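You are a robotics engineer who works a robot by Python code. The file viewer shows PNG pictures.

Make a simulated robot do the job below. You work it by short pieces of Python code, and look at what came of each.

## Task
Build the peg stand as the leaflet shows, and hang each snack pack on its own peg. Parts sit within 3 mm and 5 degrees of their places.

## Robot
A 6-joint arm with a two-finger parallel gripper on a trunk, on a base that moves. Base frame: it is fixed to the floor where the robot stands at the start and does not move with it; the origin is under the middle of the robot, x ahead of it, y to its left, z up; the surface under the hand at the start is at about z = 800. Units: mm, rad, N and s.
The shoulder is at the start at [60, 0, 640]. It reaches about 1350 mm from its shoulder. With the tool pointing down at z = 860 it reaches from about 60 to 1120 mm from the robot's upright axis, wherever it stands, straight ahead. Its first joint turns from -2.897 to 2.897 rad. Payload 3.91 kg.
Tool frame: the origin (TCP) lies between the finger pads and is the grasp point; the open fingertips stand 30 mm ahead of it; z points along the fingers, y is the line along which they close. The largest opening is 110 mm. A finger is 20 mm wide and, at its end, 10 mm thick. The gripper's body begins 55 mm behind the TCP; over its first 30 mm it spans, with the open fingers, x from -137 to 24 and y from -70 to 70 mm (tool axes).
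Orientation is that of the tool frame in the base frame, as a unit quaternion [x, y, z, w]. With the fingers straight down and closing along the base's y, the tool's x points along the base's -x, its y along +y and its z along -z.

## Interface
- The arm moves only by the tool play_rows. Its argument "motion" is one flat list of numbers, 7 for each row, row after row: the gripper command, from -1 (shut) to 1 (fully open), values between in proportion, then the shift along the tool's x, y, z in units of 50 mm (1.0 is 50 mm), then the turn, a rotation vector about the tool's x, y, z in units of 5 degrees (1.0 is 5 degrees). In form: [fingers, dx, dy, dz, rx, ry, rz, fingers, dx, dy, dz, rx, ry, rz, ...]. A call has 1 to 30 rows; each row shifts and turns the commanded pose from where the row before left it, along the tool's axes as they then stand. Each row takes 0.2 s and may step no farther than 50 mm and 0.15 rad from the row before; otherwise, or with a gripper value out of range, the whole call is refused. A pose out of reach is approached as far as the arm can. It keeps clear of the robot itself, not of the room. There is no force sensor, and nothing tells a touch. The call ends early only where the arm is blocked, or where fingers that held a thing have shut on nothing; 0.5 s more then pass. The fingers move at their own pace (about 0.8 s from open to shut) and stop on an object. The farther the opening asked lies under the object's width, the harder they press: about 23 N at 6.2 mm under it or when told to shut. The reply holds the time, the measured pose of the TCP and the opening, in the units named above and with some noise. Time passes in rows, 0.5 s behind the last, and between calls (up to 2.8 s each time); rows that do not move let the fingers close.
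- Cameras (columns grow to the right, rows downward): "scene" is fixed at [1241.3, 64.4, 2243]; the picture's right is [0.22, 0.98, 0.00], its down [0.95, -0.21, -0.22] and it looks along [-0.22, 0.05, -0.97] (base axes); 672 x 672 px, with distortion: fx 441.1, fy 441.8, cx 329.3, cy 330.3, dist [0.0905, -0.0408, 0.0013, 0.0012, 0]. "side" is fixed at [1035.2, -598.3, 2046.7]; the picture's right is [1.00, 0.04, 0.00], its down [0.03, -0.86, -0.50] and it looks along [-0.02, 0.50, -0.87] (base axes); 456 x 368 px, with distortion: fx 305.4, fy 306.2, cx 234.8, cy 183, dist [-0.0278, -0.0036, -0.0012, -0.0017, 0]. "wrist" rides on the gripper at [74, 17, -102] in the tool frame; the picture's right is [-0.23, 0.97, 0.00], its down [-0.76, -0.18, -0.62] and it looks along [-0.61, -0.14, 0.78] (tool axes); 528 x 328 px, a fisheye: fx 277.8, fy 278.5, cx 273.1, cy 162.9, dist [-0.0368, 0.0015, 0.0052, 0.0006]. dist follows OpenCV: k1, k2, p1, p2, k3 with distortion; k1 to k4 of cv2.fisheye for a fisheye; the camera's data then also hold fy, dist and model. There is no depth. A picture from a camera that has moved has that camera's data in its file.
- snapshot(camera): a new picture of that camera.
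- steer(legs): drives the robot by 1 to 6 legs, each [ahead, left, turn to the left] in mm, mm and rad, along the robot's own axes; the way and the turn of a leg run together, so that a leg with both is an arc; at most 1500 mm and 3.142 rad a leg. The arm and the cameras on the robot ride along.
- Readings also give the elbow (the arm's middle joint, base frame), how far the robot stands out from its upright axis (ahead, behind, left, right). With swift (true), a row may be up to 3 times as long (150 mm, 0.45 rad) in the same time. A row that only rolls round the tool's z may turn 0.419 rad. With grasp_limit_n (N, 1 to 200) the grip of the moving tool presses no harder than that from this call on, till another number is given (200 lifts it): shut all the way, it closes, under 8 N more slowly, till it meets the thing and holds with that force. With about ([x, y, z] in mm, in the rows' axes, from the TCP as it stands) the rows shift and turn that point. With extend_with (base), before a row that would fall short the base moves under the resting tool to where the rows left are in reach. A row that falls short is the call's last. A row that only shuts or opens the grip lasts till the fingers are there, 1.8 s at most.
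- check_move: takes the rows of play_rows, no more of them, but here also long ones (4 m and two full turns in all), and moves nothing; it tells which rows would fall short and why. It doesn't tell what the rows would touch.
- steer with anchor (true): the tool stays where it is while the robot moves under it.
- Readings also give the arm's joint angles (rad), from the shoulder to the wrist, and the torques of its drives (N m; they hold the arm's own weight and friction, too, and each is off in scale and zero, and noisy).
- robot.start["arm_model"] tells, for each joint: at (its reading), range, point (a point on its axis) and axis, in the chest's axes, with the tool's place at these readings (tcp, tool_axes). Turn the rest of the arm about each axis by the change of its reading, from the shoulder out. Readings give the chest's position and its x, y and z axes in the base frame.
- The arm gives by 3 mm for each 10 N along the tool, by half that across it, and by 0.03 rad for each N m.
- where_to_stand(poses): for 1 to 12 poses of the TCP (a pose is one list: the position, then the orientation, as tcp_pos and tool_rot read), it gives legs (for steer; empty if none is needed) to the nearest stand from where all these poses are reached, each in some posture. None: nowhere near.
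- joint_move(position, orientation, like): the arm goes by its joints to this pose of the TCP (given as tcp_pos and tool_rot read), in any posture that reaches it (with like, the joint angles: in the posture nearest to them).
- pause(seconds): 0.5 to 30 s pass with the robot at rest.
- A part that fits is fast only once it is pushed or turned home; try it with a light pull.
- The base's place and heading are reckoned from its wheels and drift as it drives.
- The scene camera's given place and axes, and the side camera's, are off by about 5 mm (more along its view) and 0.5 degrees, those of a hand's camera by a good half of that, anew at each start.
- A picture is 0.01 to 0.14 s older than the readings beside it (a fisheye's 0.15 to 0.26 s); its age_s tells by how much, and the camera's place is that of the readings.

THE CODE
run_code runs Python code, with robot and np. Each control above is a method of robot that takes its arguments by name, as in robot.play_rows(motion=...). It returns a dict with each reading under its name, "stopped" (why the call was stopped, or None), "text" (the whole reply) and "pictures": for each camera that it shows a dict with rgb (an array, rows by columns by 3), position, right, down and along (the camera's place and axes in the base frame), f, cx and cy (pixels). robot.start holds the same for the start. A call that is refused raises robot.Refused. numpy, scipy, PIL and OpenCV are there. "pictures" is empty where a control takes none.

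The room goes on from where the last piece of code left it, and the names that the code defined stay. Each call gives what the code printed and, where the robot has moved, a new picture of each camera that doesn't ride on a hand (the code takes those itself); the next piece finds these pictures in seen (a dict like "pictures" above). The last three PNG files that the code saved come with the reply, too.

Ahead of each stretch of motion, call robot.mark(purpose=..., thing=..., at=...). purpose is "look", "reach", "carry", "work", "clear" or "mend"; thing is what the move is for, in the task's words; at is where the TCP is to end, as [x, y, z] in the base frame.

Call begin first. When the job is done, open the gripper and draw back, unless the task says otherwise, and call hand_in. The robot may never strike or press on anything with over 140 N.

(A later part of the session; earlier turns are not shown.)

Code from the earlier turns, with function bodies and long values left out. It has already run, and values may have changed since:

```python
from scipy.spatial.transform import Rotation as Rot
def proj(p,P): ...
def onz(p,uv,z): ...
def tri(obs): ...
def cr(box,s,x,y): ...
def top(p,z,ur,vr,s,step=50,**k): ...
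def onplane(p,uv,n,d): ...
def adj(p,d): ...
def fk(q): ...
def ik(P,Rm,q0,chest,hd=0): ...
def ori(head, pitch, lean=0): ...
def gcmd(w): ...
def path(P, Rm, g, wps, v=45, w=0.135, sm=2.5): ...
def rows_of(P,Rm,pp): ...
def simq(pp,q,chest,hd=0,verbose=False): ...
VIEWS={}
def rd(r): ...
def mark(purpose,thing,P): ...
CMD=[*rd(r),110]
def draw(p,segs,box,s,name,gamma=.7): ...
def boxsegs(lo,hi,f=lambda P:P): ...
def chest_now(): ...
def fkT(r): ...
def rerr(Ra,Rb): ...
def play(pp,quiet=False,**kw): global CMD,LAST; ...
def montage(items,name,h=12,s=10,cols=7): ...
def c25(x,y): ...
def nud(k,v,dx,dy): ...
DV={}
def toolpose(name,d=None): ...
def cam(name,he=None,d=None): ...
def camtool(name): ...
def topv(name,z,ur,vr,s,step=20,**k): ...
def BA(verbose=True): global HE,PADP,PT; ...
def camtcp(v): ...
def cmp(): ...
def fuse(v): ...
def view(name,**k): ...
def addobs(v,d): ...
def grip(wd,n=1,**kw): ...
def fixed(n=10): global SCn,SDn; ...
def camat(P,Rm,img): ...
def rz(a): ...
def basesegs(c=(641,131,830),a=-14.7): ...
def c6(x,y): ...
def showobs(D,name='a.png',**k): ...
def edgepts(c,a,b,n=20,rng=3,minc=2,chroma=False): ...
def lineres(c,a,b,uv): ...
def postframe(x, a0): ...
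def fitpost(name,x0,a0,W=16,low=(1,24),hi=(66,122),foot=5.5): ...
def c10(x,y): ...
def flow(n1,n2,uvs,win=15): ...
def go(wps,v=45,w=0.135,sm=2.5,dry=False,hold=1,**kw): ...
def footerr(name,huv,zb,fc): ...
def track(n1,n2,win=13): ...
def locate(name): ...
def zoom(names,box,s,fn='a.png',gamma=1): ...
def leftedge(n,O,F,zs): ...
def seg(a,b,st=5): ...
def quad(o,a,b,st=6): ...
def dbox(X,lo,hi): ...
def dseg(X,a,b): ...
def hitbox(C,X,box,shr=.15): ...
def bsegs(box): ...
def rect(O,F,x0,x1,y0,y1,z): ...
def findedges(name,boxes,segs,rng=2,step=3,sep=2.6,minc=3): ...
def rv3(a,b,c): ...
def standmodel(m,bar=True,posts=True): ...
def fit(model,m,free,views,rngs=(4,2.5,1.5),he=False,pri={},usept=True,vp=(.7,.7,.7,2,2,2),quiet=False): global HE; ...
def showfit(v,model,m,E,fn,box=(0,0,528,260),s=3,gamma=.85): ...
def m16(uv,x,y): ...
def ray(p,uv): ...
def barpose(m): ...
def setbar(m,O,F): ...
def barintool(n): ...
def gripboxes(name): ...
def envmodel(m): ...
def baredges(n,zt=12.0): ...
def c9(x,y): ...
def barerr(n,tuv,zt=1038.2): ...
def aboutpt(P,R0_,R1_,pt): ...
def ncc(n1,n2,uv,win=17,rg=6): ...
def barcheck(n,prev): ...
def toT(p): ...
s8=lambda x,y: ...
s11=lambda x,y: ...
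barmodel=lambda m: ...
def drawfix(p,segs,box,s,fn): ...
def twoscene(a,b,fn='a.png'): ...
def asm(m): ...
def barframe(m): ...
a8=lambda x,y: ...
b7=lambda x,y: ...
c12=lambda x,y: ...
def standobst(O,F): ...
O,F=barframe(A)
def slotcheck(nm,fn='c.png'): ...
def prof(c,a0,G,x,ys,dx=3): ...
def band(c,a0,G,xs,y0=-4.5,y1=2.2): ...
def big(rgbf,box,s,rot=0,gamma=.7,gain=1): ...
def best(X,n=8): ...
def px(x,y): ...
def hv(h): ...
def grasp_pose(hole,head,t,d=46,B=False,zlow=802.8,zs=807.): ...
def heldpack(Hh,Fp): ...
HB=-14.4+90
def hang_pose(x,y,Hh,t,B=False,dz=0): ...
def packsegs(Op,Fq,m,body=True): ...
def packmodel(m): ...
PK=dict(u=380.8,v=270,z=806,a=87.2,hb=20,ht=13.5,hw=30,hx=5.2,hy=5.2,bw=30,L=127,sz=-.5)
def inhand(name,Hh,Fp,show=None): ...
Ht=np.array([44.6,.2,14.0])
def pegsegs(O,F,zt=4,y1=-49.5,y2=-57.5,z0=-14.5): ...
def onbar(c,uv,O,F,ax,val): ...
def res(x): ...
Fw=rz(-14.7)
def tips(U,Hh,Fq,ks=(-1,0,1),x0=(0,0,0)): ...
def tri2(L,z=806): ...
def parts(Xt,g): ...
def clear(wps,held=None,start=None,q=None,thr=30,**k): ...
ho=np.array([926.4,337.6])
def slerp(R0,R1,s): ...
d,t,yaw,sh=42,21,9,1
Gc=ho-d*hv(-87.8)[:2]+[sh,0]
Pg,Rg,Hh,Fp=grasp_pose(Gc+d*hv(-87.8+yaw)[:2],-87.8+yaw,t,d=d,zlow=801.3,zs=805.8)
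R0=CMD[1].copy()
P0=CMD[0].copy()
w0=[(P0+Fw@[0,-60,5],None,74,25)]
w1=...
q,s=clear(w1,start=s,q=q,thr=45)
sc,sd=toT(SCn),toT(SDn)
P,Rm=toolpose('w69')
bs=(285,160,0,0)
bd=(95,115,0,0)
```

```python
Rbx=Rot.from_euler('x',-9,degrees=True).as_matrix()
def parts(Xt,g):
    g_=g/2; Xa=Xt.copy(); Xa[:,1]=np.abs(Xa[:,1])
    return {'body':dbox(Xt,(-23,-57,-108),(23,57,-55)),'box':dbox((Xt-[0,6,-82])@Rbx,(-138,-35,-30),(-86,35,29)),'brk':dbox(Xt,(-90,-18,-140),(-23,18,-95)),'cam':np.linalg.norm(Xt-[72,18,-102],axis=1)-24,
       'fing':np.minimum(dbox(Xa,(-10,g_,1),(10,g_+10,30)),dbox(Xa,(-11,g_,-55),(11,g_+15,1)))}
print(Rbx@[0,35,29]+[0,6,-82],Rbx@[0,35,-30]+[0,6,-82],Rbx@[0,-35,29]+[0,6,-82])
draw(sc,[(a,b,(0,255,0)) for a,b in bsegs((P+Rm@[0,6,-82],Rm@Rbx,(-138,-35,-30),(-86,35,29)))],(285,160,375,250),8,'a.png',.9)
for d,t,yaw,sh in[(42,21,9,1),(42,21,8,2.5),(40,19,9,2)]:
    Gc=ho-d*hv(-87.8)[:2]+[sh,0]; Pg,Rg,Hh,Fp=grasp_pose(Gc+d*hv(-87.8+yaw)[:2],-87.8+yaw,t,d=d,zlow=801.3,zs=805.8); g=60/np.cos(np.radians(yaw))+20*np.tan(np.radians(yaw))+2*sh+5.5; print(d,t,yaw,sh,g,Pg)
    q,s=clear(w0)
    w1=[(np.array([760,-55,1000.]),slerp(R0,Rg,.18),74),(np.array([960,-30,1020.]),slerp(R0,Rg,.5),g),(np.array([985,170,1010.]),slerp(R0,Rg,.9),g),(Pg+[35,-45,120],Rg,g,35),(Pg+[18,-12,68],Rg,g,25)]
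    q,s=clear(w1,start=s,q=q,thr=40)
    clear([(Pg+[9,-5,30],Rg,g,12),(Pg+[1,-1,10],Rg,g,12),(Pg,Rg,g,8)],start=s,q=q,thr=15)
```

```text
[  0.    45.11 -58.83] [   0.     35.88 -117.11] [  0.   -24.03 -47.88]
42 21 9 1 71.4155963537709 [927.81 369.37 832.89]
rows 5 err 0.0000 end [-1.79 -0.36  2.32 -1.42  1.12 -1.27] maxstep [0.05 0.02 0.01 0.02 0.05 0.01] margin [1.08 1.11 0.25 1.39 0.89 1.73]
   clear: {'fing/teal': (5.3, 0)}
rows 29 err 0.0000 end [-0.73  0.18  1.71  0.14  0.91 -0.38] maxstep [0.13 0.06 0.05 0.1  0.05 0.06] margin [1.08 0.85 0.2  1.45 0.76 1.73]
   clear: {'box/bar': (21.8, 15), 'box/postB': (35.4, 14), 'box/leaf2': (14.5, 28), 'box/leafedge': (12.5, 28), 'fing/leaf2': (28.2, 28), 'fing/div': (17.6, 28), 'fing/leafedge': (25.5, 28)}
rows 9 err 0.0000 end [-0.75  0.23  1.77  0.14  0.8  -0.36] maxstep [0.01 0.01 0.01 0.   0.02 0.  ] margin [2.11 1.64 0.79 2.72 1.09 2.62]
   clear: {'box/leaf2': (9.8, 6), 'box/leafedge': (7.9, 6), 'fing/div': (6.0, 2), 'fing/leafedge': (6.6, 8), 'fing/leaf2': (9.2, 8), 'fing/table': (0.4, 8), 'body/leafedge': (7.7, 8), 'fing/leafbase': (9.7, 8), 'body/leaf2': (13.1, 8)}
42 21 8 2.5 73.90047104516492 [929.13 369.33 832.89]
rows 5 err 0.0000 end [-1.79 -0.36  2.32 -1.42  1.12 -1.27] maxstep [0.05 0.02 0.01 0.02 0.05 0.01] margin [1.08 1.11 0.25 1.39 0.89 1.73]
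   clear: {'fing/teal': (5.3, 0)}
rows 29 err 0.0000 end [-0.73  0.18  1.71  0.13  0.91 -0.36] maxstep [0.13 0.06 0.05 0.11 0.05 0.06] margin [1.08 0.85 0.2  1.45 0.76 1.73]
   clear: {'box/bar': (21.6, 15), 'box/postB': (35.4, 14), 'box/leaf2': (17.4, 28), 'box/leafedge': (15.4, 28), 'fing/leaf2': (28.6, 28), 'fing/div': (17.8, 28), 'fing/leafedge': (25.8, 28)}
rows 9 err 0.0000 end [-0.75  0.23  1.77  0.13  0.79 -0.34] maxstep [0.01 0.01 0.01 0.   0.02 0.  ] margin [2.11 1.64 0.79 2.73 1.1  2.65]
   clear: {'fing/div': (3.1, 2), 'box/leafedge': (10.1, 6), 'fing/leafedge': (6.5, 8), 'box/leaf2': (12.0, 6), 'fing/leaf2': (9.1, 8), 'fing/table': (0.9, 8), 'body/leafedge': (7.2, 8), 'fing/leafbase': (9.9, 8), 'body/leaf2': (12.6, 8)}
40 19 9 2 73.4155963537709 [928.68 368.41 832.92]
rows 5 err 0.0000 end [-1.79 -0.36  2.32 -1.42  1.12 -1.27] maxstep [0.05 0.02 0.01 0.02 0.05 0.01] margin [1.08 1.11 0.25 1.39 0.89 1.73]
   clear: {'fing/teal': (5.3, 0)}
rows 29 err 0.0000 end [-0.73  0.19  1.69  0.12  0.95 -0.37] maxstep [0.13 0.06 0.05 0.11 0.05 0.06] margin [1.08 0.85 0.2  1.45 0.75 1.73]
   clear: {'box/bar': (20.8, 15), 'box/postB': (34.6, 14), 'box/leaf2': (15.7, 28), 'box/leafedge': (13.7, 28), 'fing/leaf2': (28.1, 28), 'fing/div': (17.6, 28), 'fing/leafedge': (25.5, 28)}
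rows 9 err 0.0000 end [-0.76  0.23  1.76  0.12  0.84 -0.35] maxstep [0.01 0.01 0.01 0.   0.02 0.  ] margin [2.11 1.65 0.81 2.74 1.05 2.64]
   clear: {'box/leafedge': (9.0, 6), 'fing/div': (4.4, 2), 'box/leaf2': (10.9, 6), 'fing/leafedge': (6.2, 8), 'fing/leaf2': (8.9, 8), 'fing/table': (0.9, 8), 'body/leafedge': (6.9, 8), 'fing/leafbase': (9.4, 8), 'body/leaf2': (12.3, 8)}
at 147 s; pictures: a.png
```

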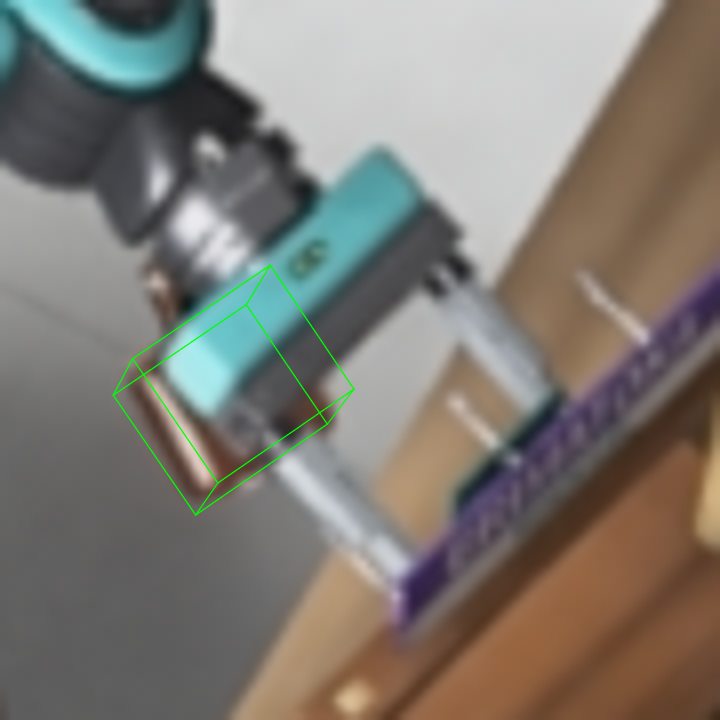

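```python
d,t,yaw,sh=42,21,9,1; g=71.4
Gc=ho-d*hv(-87.8)[:2]+[sh,0]; Pg,Rg,Hh,Fp=grasp_pose(Gc+d*hv(-87.8+yaw)[:2],-87.8+yaw,t,d=d,zlow=801.3,zs=805.8)
r=go(w0,hold=1); view('w70')
w1=[(np.array([770,-55,1000.]),slerp(R0,Rg,.18),74),(np.array([985,-35,1025.]),slerp(R0,Rg,.5),g),(np.array([1000,170,1010.]),slerp(R0,Rg,.9),g),(Pg+[38,-45,120],Rg,g,35),(Pg+[22,-12,70],Rg,g,25)]
q,s=clear(w1,thr=40)
mark('reach','orange snack pack',Pg)
r=go(w1,hold=1); view('w71')
```

```text
t 148.6 cmd [638.16   6.21 986.31] dP [-0.62 -0.73  0.09] dR [-4.24 -3.76  0.05] | fk [-4.25 -2.71  1.78] [-1.39 -4.    1.63] w 74.2 stop None
   q [-1.799, -0.353, 0.0, 2.313, -1.412, 1.131, -1.276] tau [0.27, -4.82, -1.0, -21.74, -0.9, 0.84, 0.33] chest [493.8, -257.8, 640.1]
w70 cam-cmd [-0.55  0.03 -0.5 ] [-0.06 -2.66  0.17]
rows 29 err 0.0000 end [-0.72  0.18  1.7   0.14  0.92 -0.38] maxstep [0.15 0.06 0.05 0.12 0.06 0.07] margin [1.06 0.83 0.2  1.45 0.78 1.73]
   clear: {'fing/pegs': (39.0, 3), 'box/leaf2': (18.0, 27), 'box/leafedge': (16.0, 27), 'fing/div': (19.4, 28), 'fing/leafedge': (29.4, 28), 'fing/leaf2': (32.2, 28)}
t 155.0 cmd [949.81 357.37 902.89] dP [-0.65  0.    0.51] dR [ 1.06 -1.28 -3.18] | fk [-2.55 -3.17  2.8 ] [ 4.38 -3.55 -1.24] w 71.1 stop None
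   q [-0.73, 0.164, 0.0, 1.71, 0.134, 0.915, -0.37] tau [-0.58, -39.68, -1.6, -22.35, 0.31, -0.61, 0.3] chest [497.0, -259.2, 639.1]
w71 cam-cmd [-1.25 -0.16  0.56] [ 1.52 -1.48 -3.16]
at 155 s; pictures: scene, side, w70.png, w71.png
```

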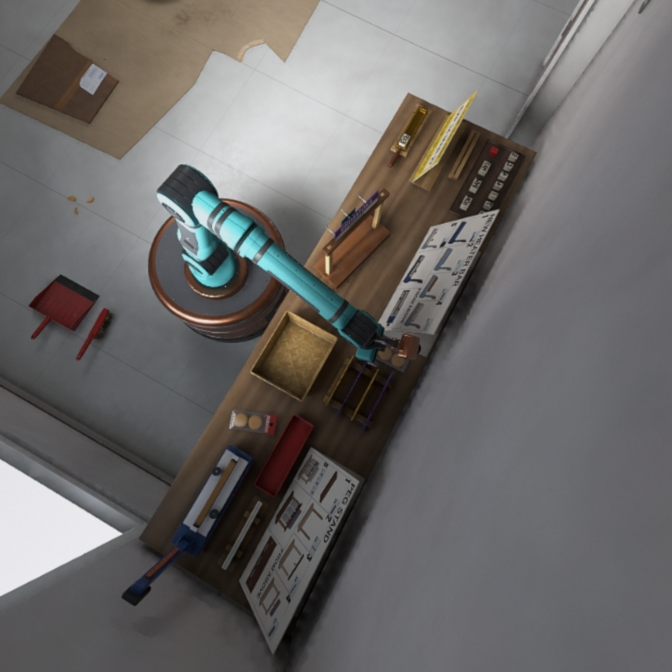

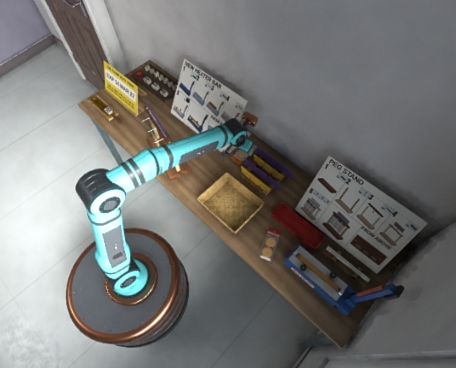

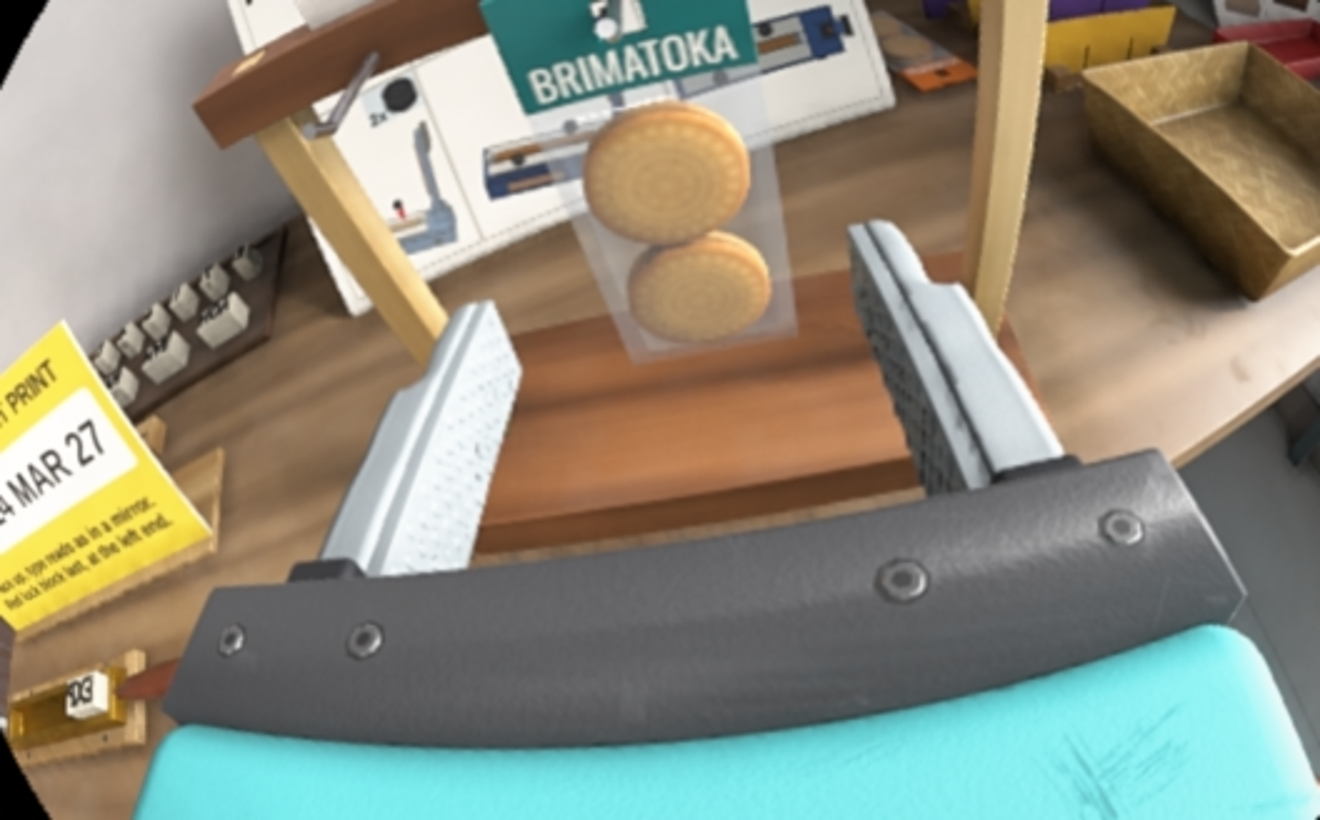

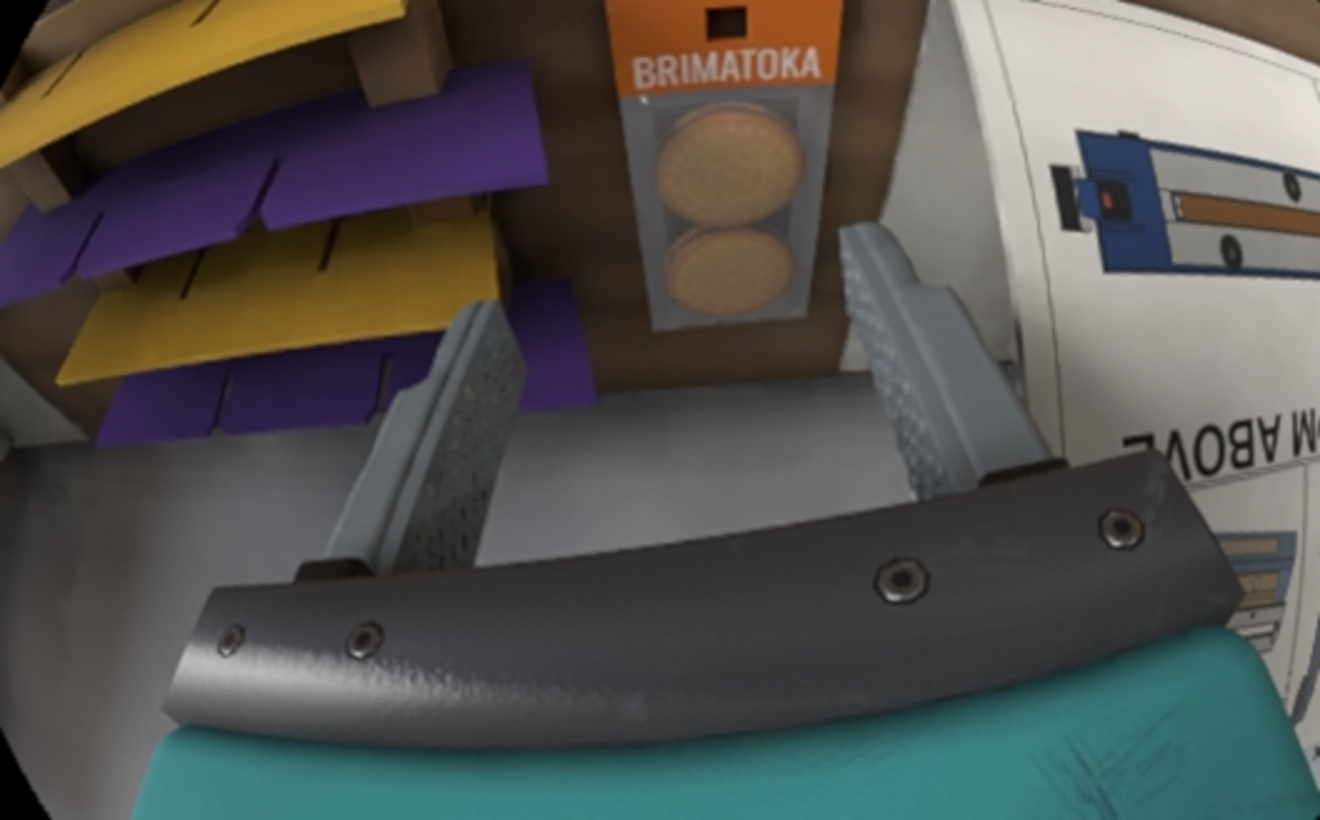

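```python
c=cam('w71'); PO=dict(PK); PO.update(u=926.4,v=337.6,z=806,a=-87.8)
def packmodel(m):
    S=packsegs(np.array([m['u'],m['v'],m['z']]),rz(m['a']),m); o=np.array([m['u'],m['v'],m['z']]); e=hv(m['a'])
    return [],[s for s in S if abs(((s[0]+s[1])/2-o)@e+m['hb'])>.1]
E=fit(packmodel,PO,['u','v','z','a'],['w71'],usept=False,vp=(.1,.1,.1,1,1,1)); c=cam('w71')
print('purple top',onz(c,c25(549,183),857.2),onplane(c,c25(549,183),np.array([0,1.,0]),346.5),'bottom',onplane(c,c25(526,59),np.array([0,1.,0]),345))
print('yellow1',onz(c,c25(403,18),858),'purple2',onz(c,c25(598,405),857.5))
n=np.array([0,1,-.59]); 
for p in[(950,0),(985,120),(1010,250),(1022,350),(1027,410)]: print('leaf',onplane(c,c25(*p),n,342.6-.59*845))
for p in[(930,10),(885,205),(840,370)]: print('plate',onz(c,c25(*p),803))
fixed(8); P,Rm=toolpose('w71'); sc,sd=toT(SCn),toT(SDn)
segs=[(a,b,(0,255,0)) for a,b in bsegs((P+Rm@[0,6,-82],Rm@Rbx,(-138,-35,-30),(-86,35,29)))]+[((871,316,801),(871,469.5,1060),(255,0,0))]
draw(sc,segs,(350,305,440,395),10,'a.png',.8); draw(sd,segs,(210,95,280,175),11,'b.png',.8); showfit('w71',packmodel,PO,E,'c.png',(200,0,420,180),4)
```

```text
u=927.73(0.16) v=337.76(0.26) z=806.66(0.31) a=-87.67(0.09) | med res 0.10
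   w71 124 [-0.   -0.   -0.   -6.03  0.04  0.  ] tcp [948.86 357.29 903.43]
purple top [970.82 347.38 857.2 ] [970.62 346.5  858.27] bottom [979.89 345.   805.97]
yellow1 [990.7  303.41 858.  ] purple2 [970.44 435.34 857.5 ]
leaf [871.9  324.56 814.42]
leaf [870.48 342.24 844.38]
leaf [870.1  358.58 872.08]
leaf [870.15 370.17 891.73]
leaf [870.11 376.99 903.28]
plate [871.4  333.64 803.  ]
plate [871.04 409.28 803.  ]
plate [870.35 509.29 803.  ]
at 155 s; pictures: a.png, b.png, c.png
```

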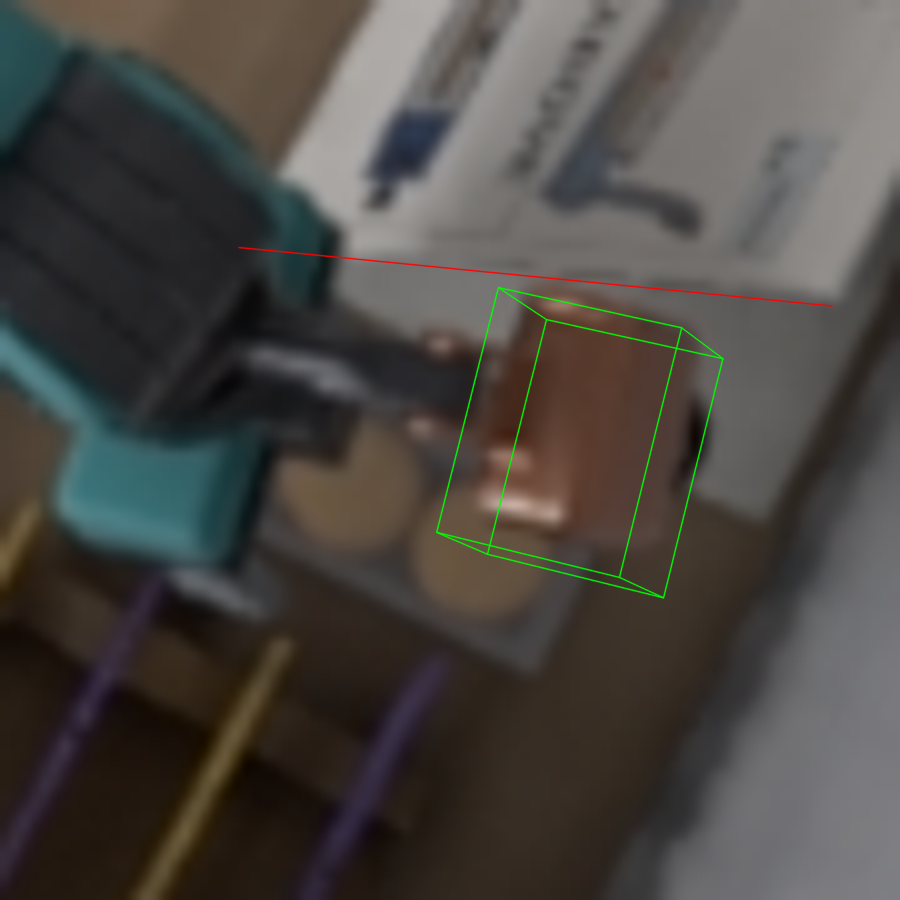

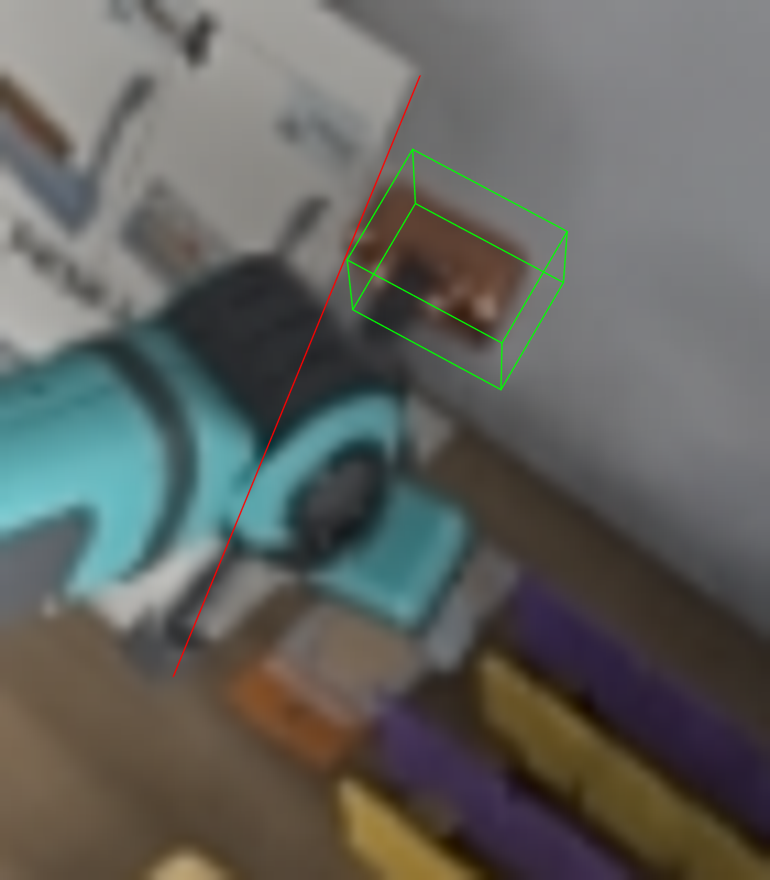

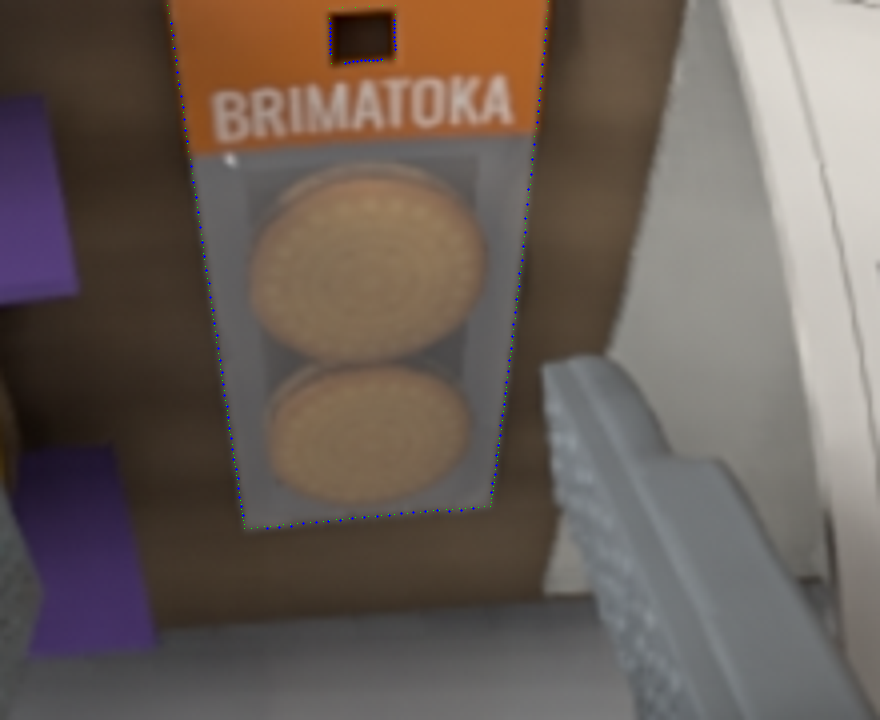

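```python
Pg2=Pg+[1.3,0,1.6]
w1=[(Pg2+[9,-5,30],Rg,g,14),(Pg2+[1,-1,10],Rg,g,12),(Pg2,Rg,g,8)]
clear(w1,thr=12)
r=go(w1,hold=2); view('w72')
PO.update(L=126.5); DV['w71']=np.zeros(6)
E=fit(packmodel,PO,['u','v','z','a','L'],['w71','w72'],usept=False,vp=(.5,.5,.3,1.5,1.5,1.5))
P,Rm=toolpose('w72'); print([ (P+Rm@[x,y,30])[2] for x in(-10,10) for y in(-30,30)])
```

```text
rows 9 err 0.0000 end [-0.76  0.22  1.77  0.14  0.8  -0.36] maxstep [0.01 0.01 0.01 0.01 0.02 0.01] margin [2.11 1.63 0.79 2.72 1.09 2.62]
   clear: {'fing/div': (3.7, 2), 'box/leafedge': (8.9, 6), 'box/leaf2': (10.8, 6), 'fing/leafedge': (7.8, 8), 'fing/leaf2': (10.4, 8), 'fing/table': (1.9, 8), 'body/leafedge': (8.8, 8), 'fing/leafbase': (11.6, 8)}
t 157.2 cmd [929.11 369.37 834.49] dP [-0.51 -1.62  0.21] dR [ 1.06 -1.28 -3.18] | fk [-2.15 -3.96  1.98] [ 3.56 -3.24 -0.95] w 71.1 stop None
   q [-0.761, 0.211, 0.0, 1.78, 0.134, 0.796, -0.353] tau [0.74, -42.12, -1.76, -21.54, 0.28, -0.62, 0.34] chest [497.0, -259.1, 639.1]
w72 cam-cmd [-0.61 -0.99 -0.1 ] [ 0.94 -1.65 -4.57]
u=927.97(0.45) v=337.52(1.44) z=806.14(0.28) a=-87.67(0.08) L=130.21(0.39) | med res 0.10
   w71 125 [ 0.24 -0.94 -0.11  1.39 -0.4  -0.61] tcp [949.09 356.35 903.31]
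   w72 208 [-0.24  0.94  0.11 -6.27 -0.04  0.67] tcp [928.31 369.   834.66]
[np.float64(810.1396973767238), np.float64(810.1115312449873), np.float64(803.0744624242681), np.float64(803.0462962925316)]
at 157 s; pictures: scene, side, w72.png
```

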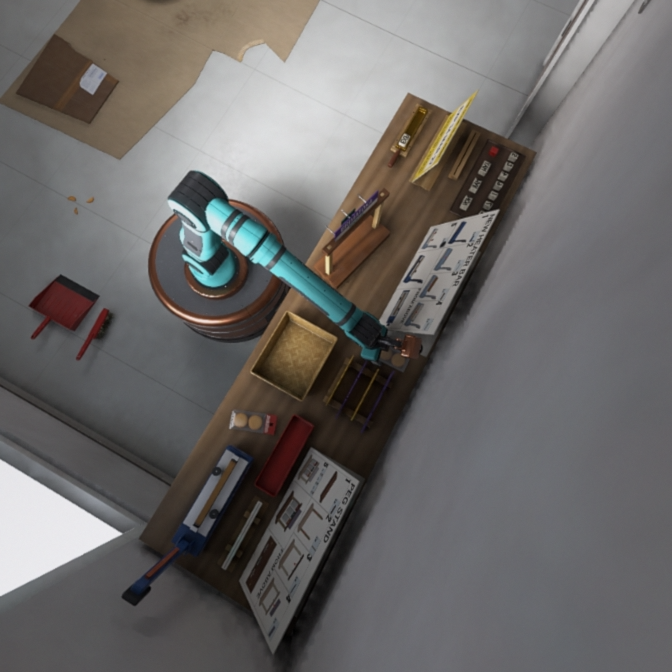

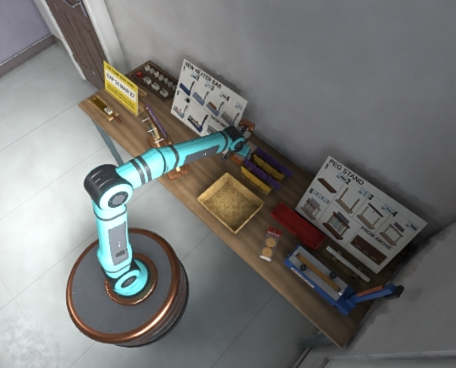

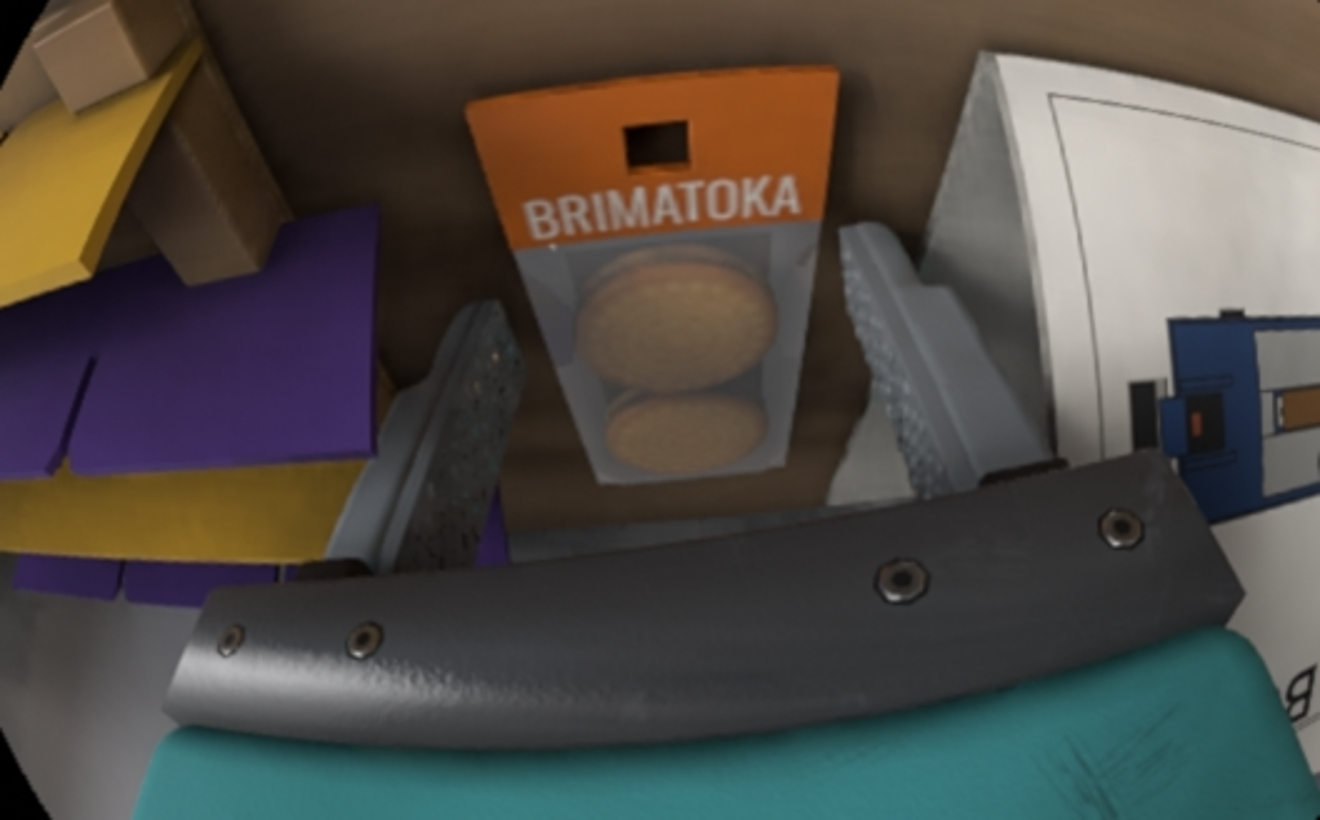

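```python
r=go([(CMD[0]+[0,0,-1.6],None,68)],sm=1,hold=1,grasp_limit_n=16)
r=grip(0,2,grasp_limit_n=16); view('w73'); PK['L']=129; Ho,Fo=inhand('w73',Hh,Fp)
```

```text
t 158.0 cmd [929.11 369.37 832.89] dP [-1.09 -0.8   1.01] dR [ 0.55 -2.8  -5.2 ] | fk [-0.52 -2.9   3.18] [ 3.49 -3.18 -2.95] w 68.7 stop None
   q [-0.759, 0.213, 0.0, 1.778, 0.134, 0.796, -0.353] tau [-1.23, -41.45, -1.5, -21.88, 0.19, -0.56, 0.37] chest [497.0, -259.1, 639.1]
t 159.2 cmd [929.11 369.37 832.89] dP [-0.95 -0.81  0.71] dR [-3.18 -1.55 -4.84] | fk [-0.82 -3.05  1.54] [-1.24 -0.86 -3.5 ] w 59.4 stop None
   q [-0.759, 0.215, 0.0, 1.778, 0.136, 0.799, -0.353] tau [-0.75, -40.04, -1.87, -21.09, 0.39, -0.14, 0.31] chest [497.0, -259.1, 639.1]
w73 cam-cmd [ 0.86 -0.72  0.66] [-5.01 -1.48 -2.74]
w73 hole [37.18 -0.15 14.78] tilt 20.52263051816986 yaw -0.4648763396927048 roll 0.2990871268831303 res 0.15846979473662656
at 159 s; pictures: scene, side, w73.png
```

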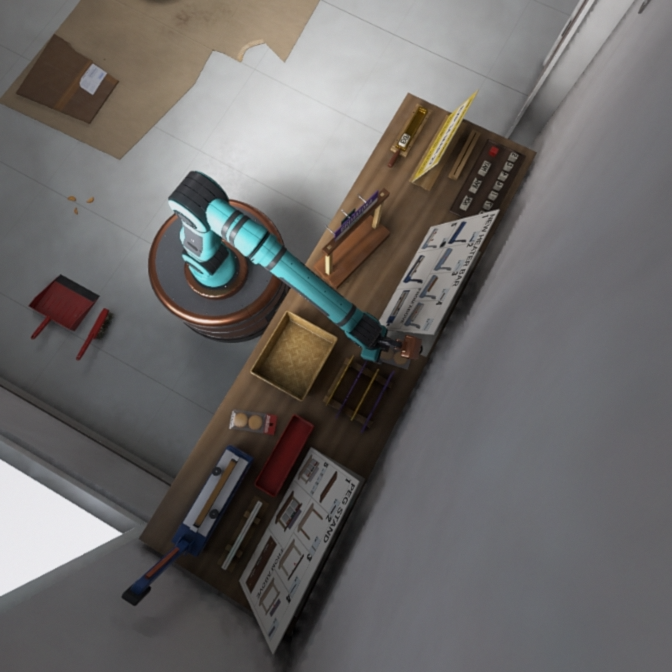

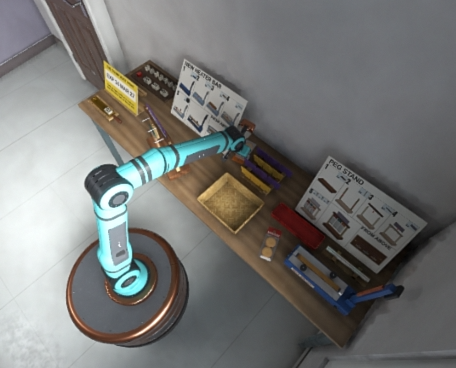

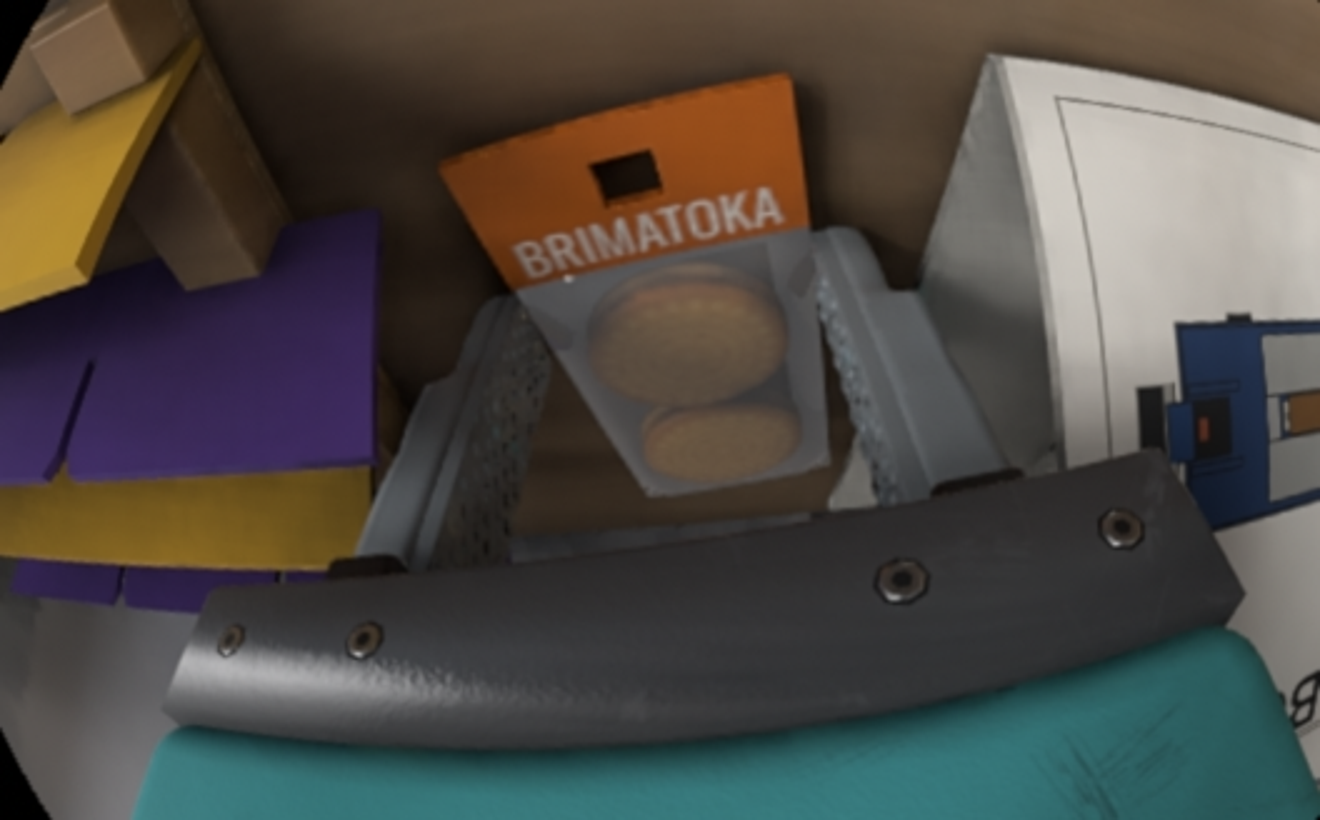

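```python
Ho=np.array([37.2,0,14.6]); Fo=Fp.copy(); P0=CMD[0].copy(); Ry=lambda y:ori(-87.8+y,-21)
wl=[(P0+[0,3,18],Ry(7),None,10),(P0+[0,9,45],Ry(1),None,12),(P0+[2,6,68],Ry(-2),None,14),(P0+[14,-20,100],Ry(-2),None,20)]
q,s=clear(wl,heldpack(Ho,Fo),thr=16)
OW=O+np.array([-.3,-1.5,0])
Rh=ori(HB-.3,90-20.7)
# hole pose when hanging, taken from the teal pack's commanded pose
Hteal=np.array([653.38,64.25,981.31])+ori(HB,73)@Ht
Pe=Hteal+Fw@[70,0,0]-Rh@Ho; Ph=Pe+Fw@[0,-52,8.3]; print(Pe,Ph)
R1=s[1]
w2=[(np.array([965,280,1000.]),slerp(R1,Rh,.03),None),(np.array([1000,150,1020.]),slerp(R1,Rh,.15),None),(np.array([985,-10,1025.]),slerp(R1,Rh,.55),None),(np.array([830,-45,1005.]),slerp(R1,Rh,.9),None),(Ph-Fw[:,1]*25+[10,0,0],Rh,None),(Ph,Rh,None,15)]
q,s=clear(w2,heldpack(Ho,Fo),start=s,q=q,thr=45)
```

```text
rows 11 err 0.0000 end [-0.75  0.15  1.69  0.04  0.95 -0.11] maxstep [0.01 0.02 0.02 0.02 0.02 0.06] margin [2.09 1.61 0.79 2.72 1.06 2.65]
   clear: {'body/leaf2': (13.9, 0), 'box/leaf2': (11.3, 1), 'fing/table': (3.3, 0), 'held/table': (0.0, 0), 'fing/div': (8.0, 0), 'held/div': (3.7, 0), 'body/leafedge': (8.4, 0), 'box/leafedge': (9.3, 1), 'fing/leafedge': (12.3, 4), 'held/leafbase': (9.5, 0), 'fing/leaf2': (15.1, 4)}
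[721.05  46.11 990.23] [707.86  -4.19 998.53]
rows 29 err 0.0000 end [-1.68 -0.48  2.35 -1.32  1.03 -1.43] maxstep [0.1  0.07 0.06 0.08 0.04 0.09] margin [1.16 0.8  0.16 1.54 0.94 1.57]
   clear: {'box/leaf2': (31.6, 0), 'fing/leaf2': (42.3, 0), 'box/leafedge': (27.6, 0), 'fing/leafedge': (37.6, 0), 'held/leafedge': (42.9, 0), 'box/bar': (34.9, 11), 'fing/pegs': (43.5, 25), 'held/pegs': (22.0, 28), 'held/teal': (44.5, 28)}
at 159 s; pictures: none, as the robot has not moved
```

```python
mark('carry','orange snack pack',Pe)
r=go(wl,hold=1); view('w74'); inhand('w74',Ho,Fo)
```

```text
t 161.9 cmd [943.11 349.37 932.89] dP [-0.64 -0.73  1.21] dR [-3.76  1.55  0.13] | fk [-1.39 -3.39  2.85] [-3.71 -1.42 -1.61] w 59.4 stop None
   q [-0.757, 0.138, 0.0, 1.686, 0.037, 0.955, -0.103] tau [-0.16, -39.15, -1.29, -21.91, 0.1, -0.56, 0.4] chest [496.9, -259.2, 639.1]
w74 cam-cmd [-0.76  0.1   2.04] [-6.41 -0.7  -2.56]
w74 hole [34.83 -0.21 15.68] tilt 20.94012904672813 yaw -0.40280530412968035 roll 0.5001464010515329 res 0.1745141496126847
at 162 s; pictures: scene, side, w74.png
```

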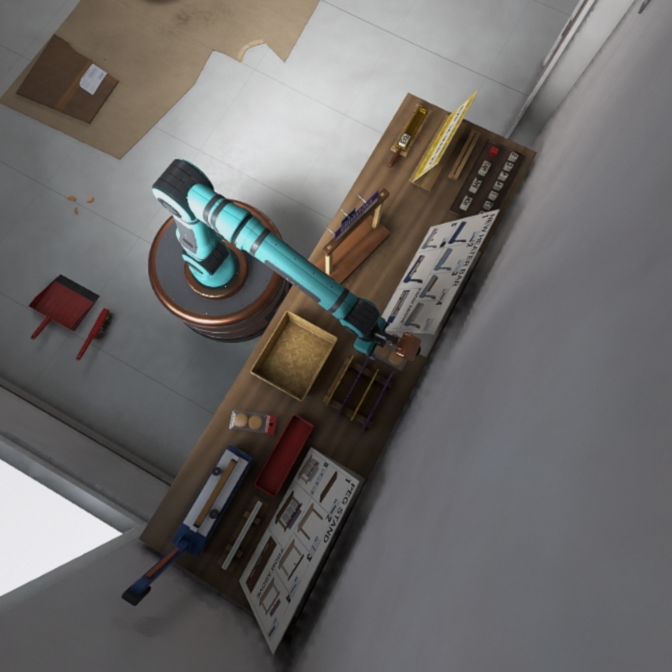

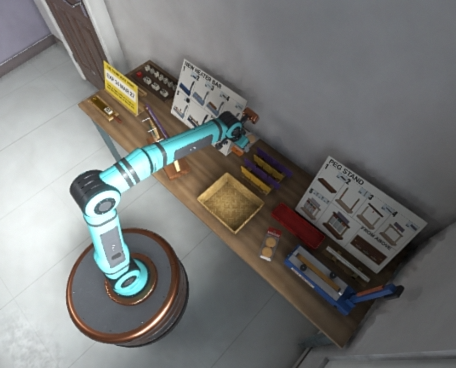

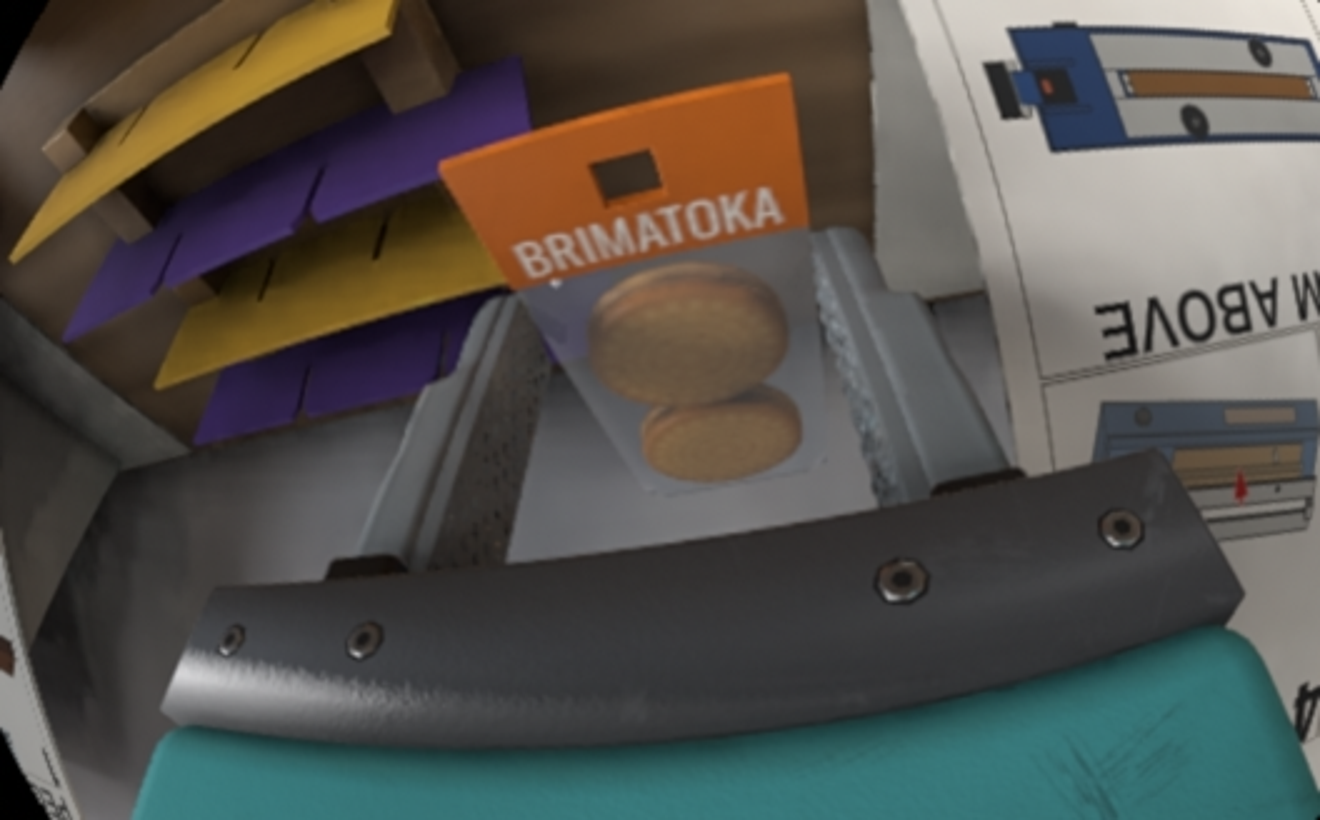

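```python
ct=camtool('w74'); X=onplane(ct,c25(627,177.5),Fo[:,2],Fo[:,2]@Ho); print(X)
H2,F2=inhand('w74',X,Fo,'a.png')
```

```text
[33.78 -0.07 15.91]
w74 hole [34.83 -0.2  15.67] tilt 20.950156548783998 yaw -0.3930432947058155 roll 0.49351130274800903 res 0.1808198735251251
at 162 s; pictures: a.png
```

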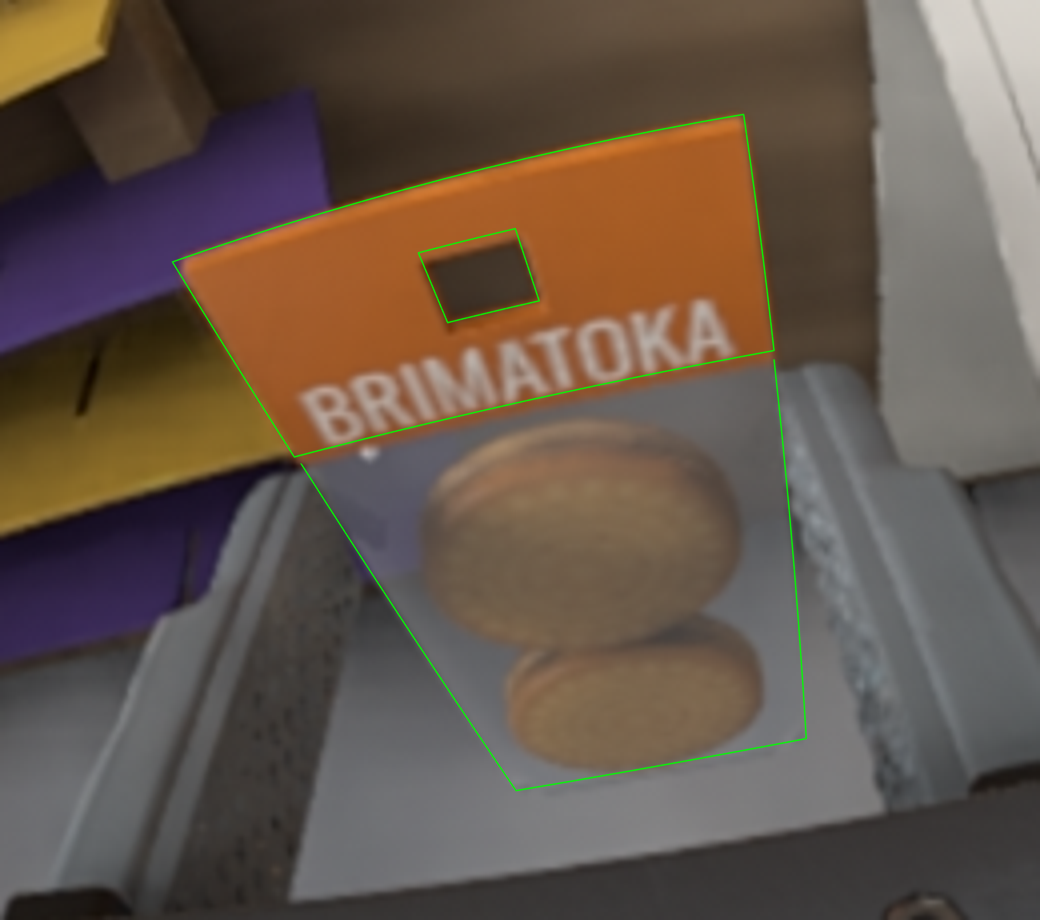

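```python
Ho=np.array([33.8,-.1,16.]); Rh=ori(HB-.2,90-21)
Pe=Hteal+Fw@[70,0,0]-Rh@Ho; Ph=Pe+Fw@[0,-34,8.3]; print(Pe,Ph)
R1=CMD[1].copy()
w2=[(np.array([965,280,1000.]),slerp(R1,Rh,.03),None),(np.array([1000,150,1020.]),slerp(R1,Rh,.15),None),(np.array([985,-10,1025.]),slerp(R1,Rh,.55),None),(np.array([830,-45,1005.]),slerp(R1,Rh,.9),None),(Ph-Fw[:,1]*35+[10,0,0],Rh,None),(Ph,Rh,None,14)]
q,s=clear(w2,heldpack(Ho,Fo),thr=35)
r=go(w2,hold=1); view('w75')
```

```text
[721.13  45.83 994.05] [ 712.51   12.95 1002.35]
rows 30 err 0.0000 end [-1.62 -0.46  2.33 -1.32  0.98 -1.45] maxstep [0.09 0.07 0.05 0.08 0.04 0.09] margin [1.19 0.8  0.16 1.54 0.95 1.55]
   clear: {'box/leaf2': (31.6, 0), 'box/leafedge': (27.6, 0), 'held/pegs': (4.0, 29), 'fing/teal': (28.4, 29), 'held/teal': (28.0, 29)}
t 168.8 cmd [ 712.51   12.95 1002.35] dP [ 0.38 -0.82  1.65] dR [2.9  0.25 1.05] | fk [-1.43 -2.32  2.78] [ 5.77 -0.72  0.19] w 59.4 stop None
   q [-1.632, -0.466, 0.0, 2.328, -1.323, 0.986, -1.452] tau [0.56, 2.94, -1.81, -22.29, -0.81, 0.45, 0.26] chest [496.5, -259.7, 639.1]
t 169.1 cmd [ 712.51   12.95 1002.35] dP [-0.37 -0.28  0.05] dR [2.9  0.25 1.05] | fk [-1.19 -2.49  1.51] [ 4.84 -0.34 -0.62] w 59.4 stop None
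   q [-1.632, -0.466, 0.0, 2.33, -1.323, 0.986, -1.45] tau [-0.51, 2.57, -1.4, -23.08, -0.8, 0.47, 0.3] chest [496.5, -259.6, 639.1]
w75 cam-cmd [-0.8  -0.41  0.3 ] [2.68 0.36 1.14]
at 169 s; pictures: scene, side, w75.png
```

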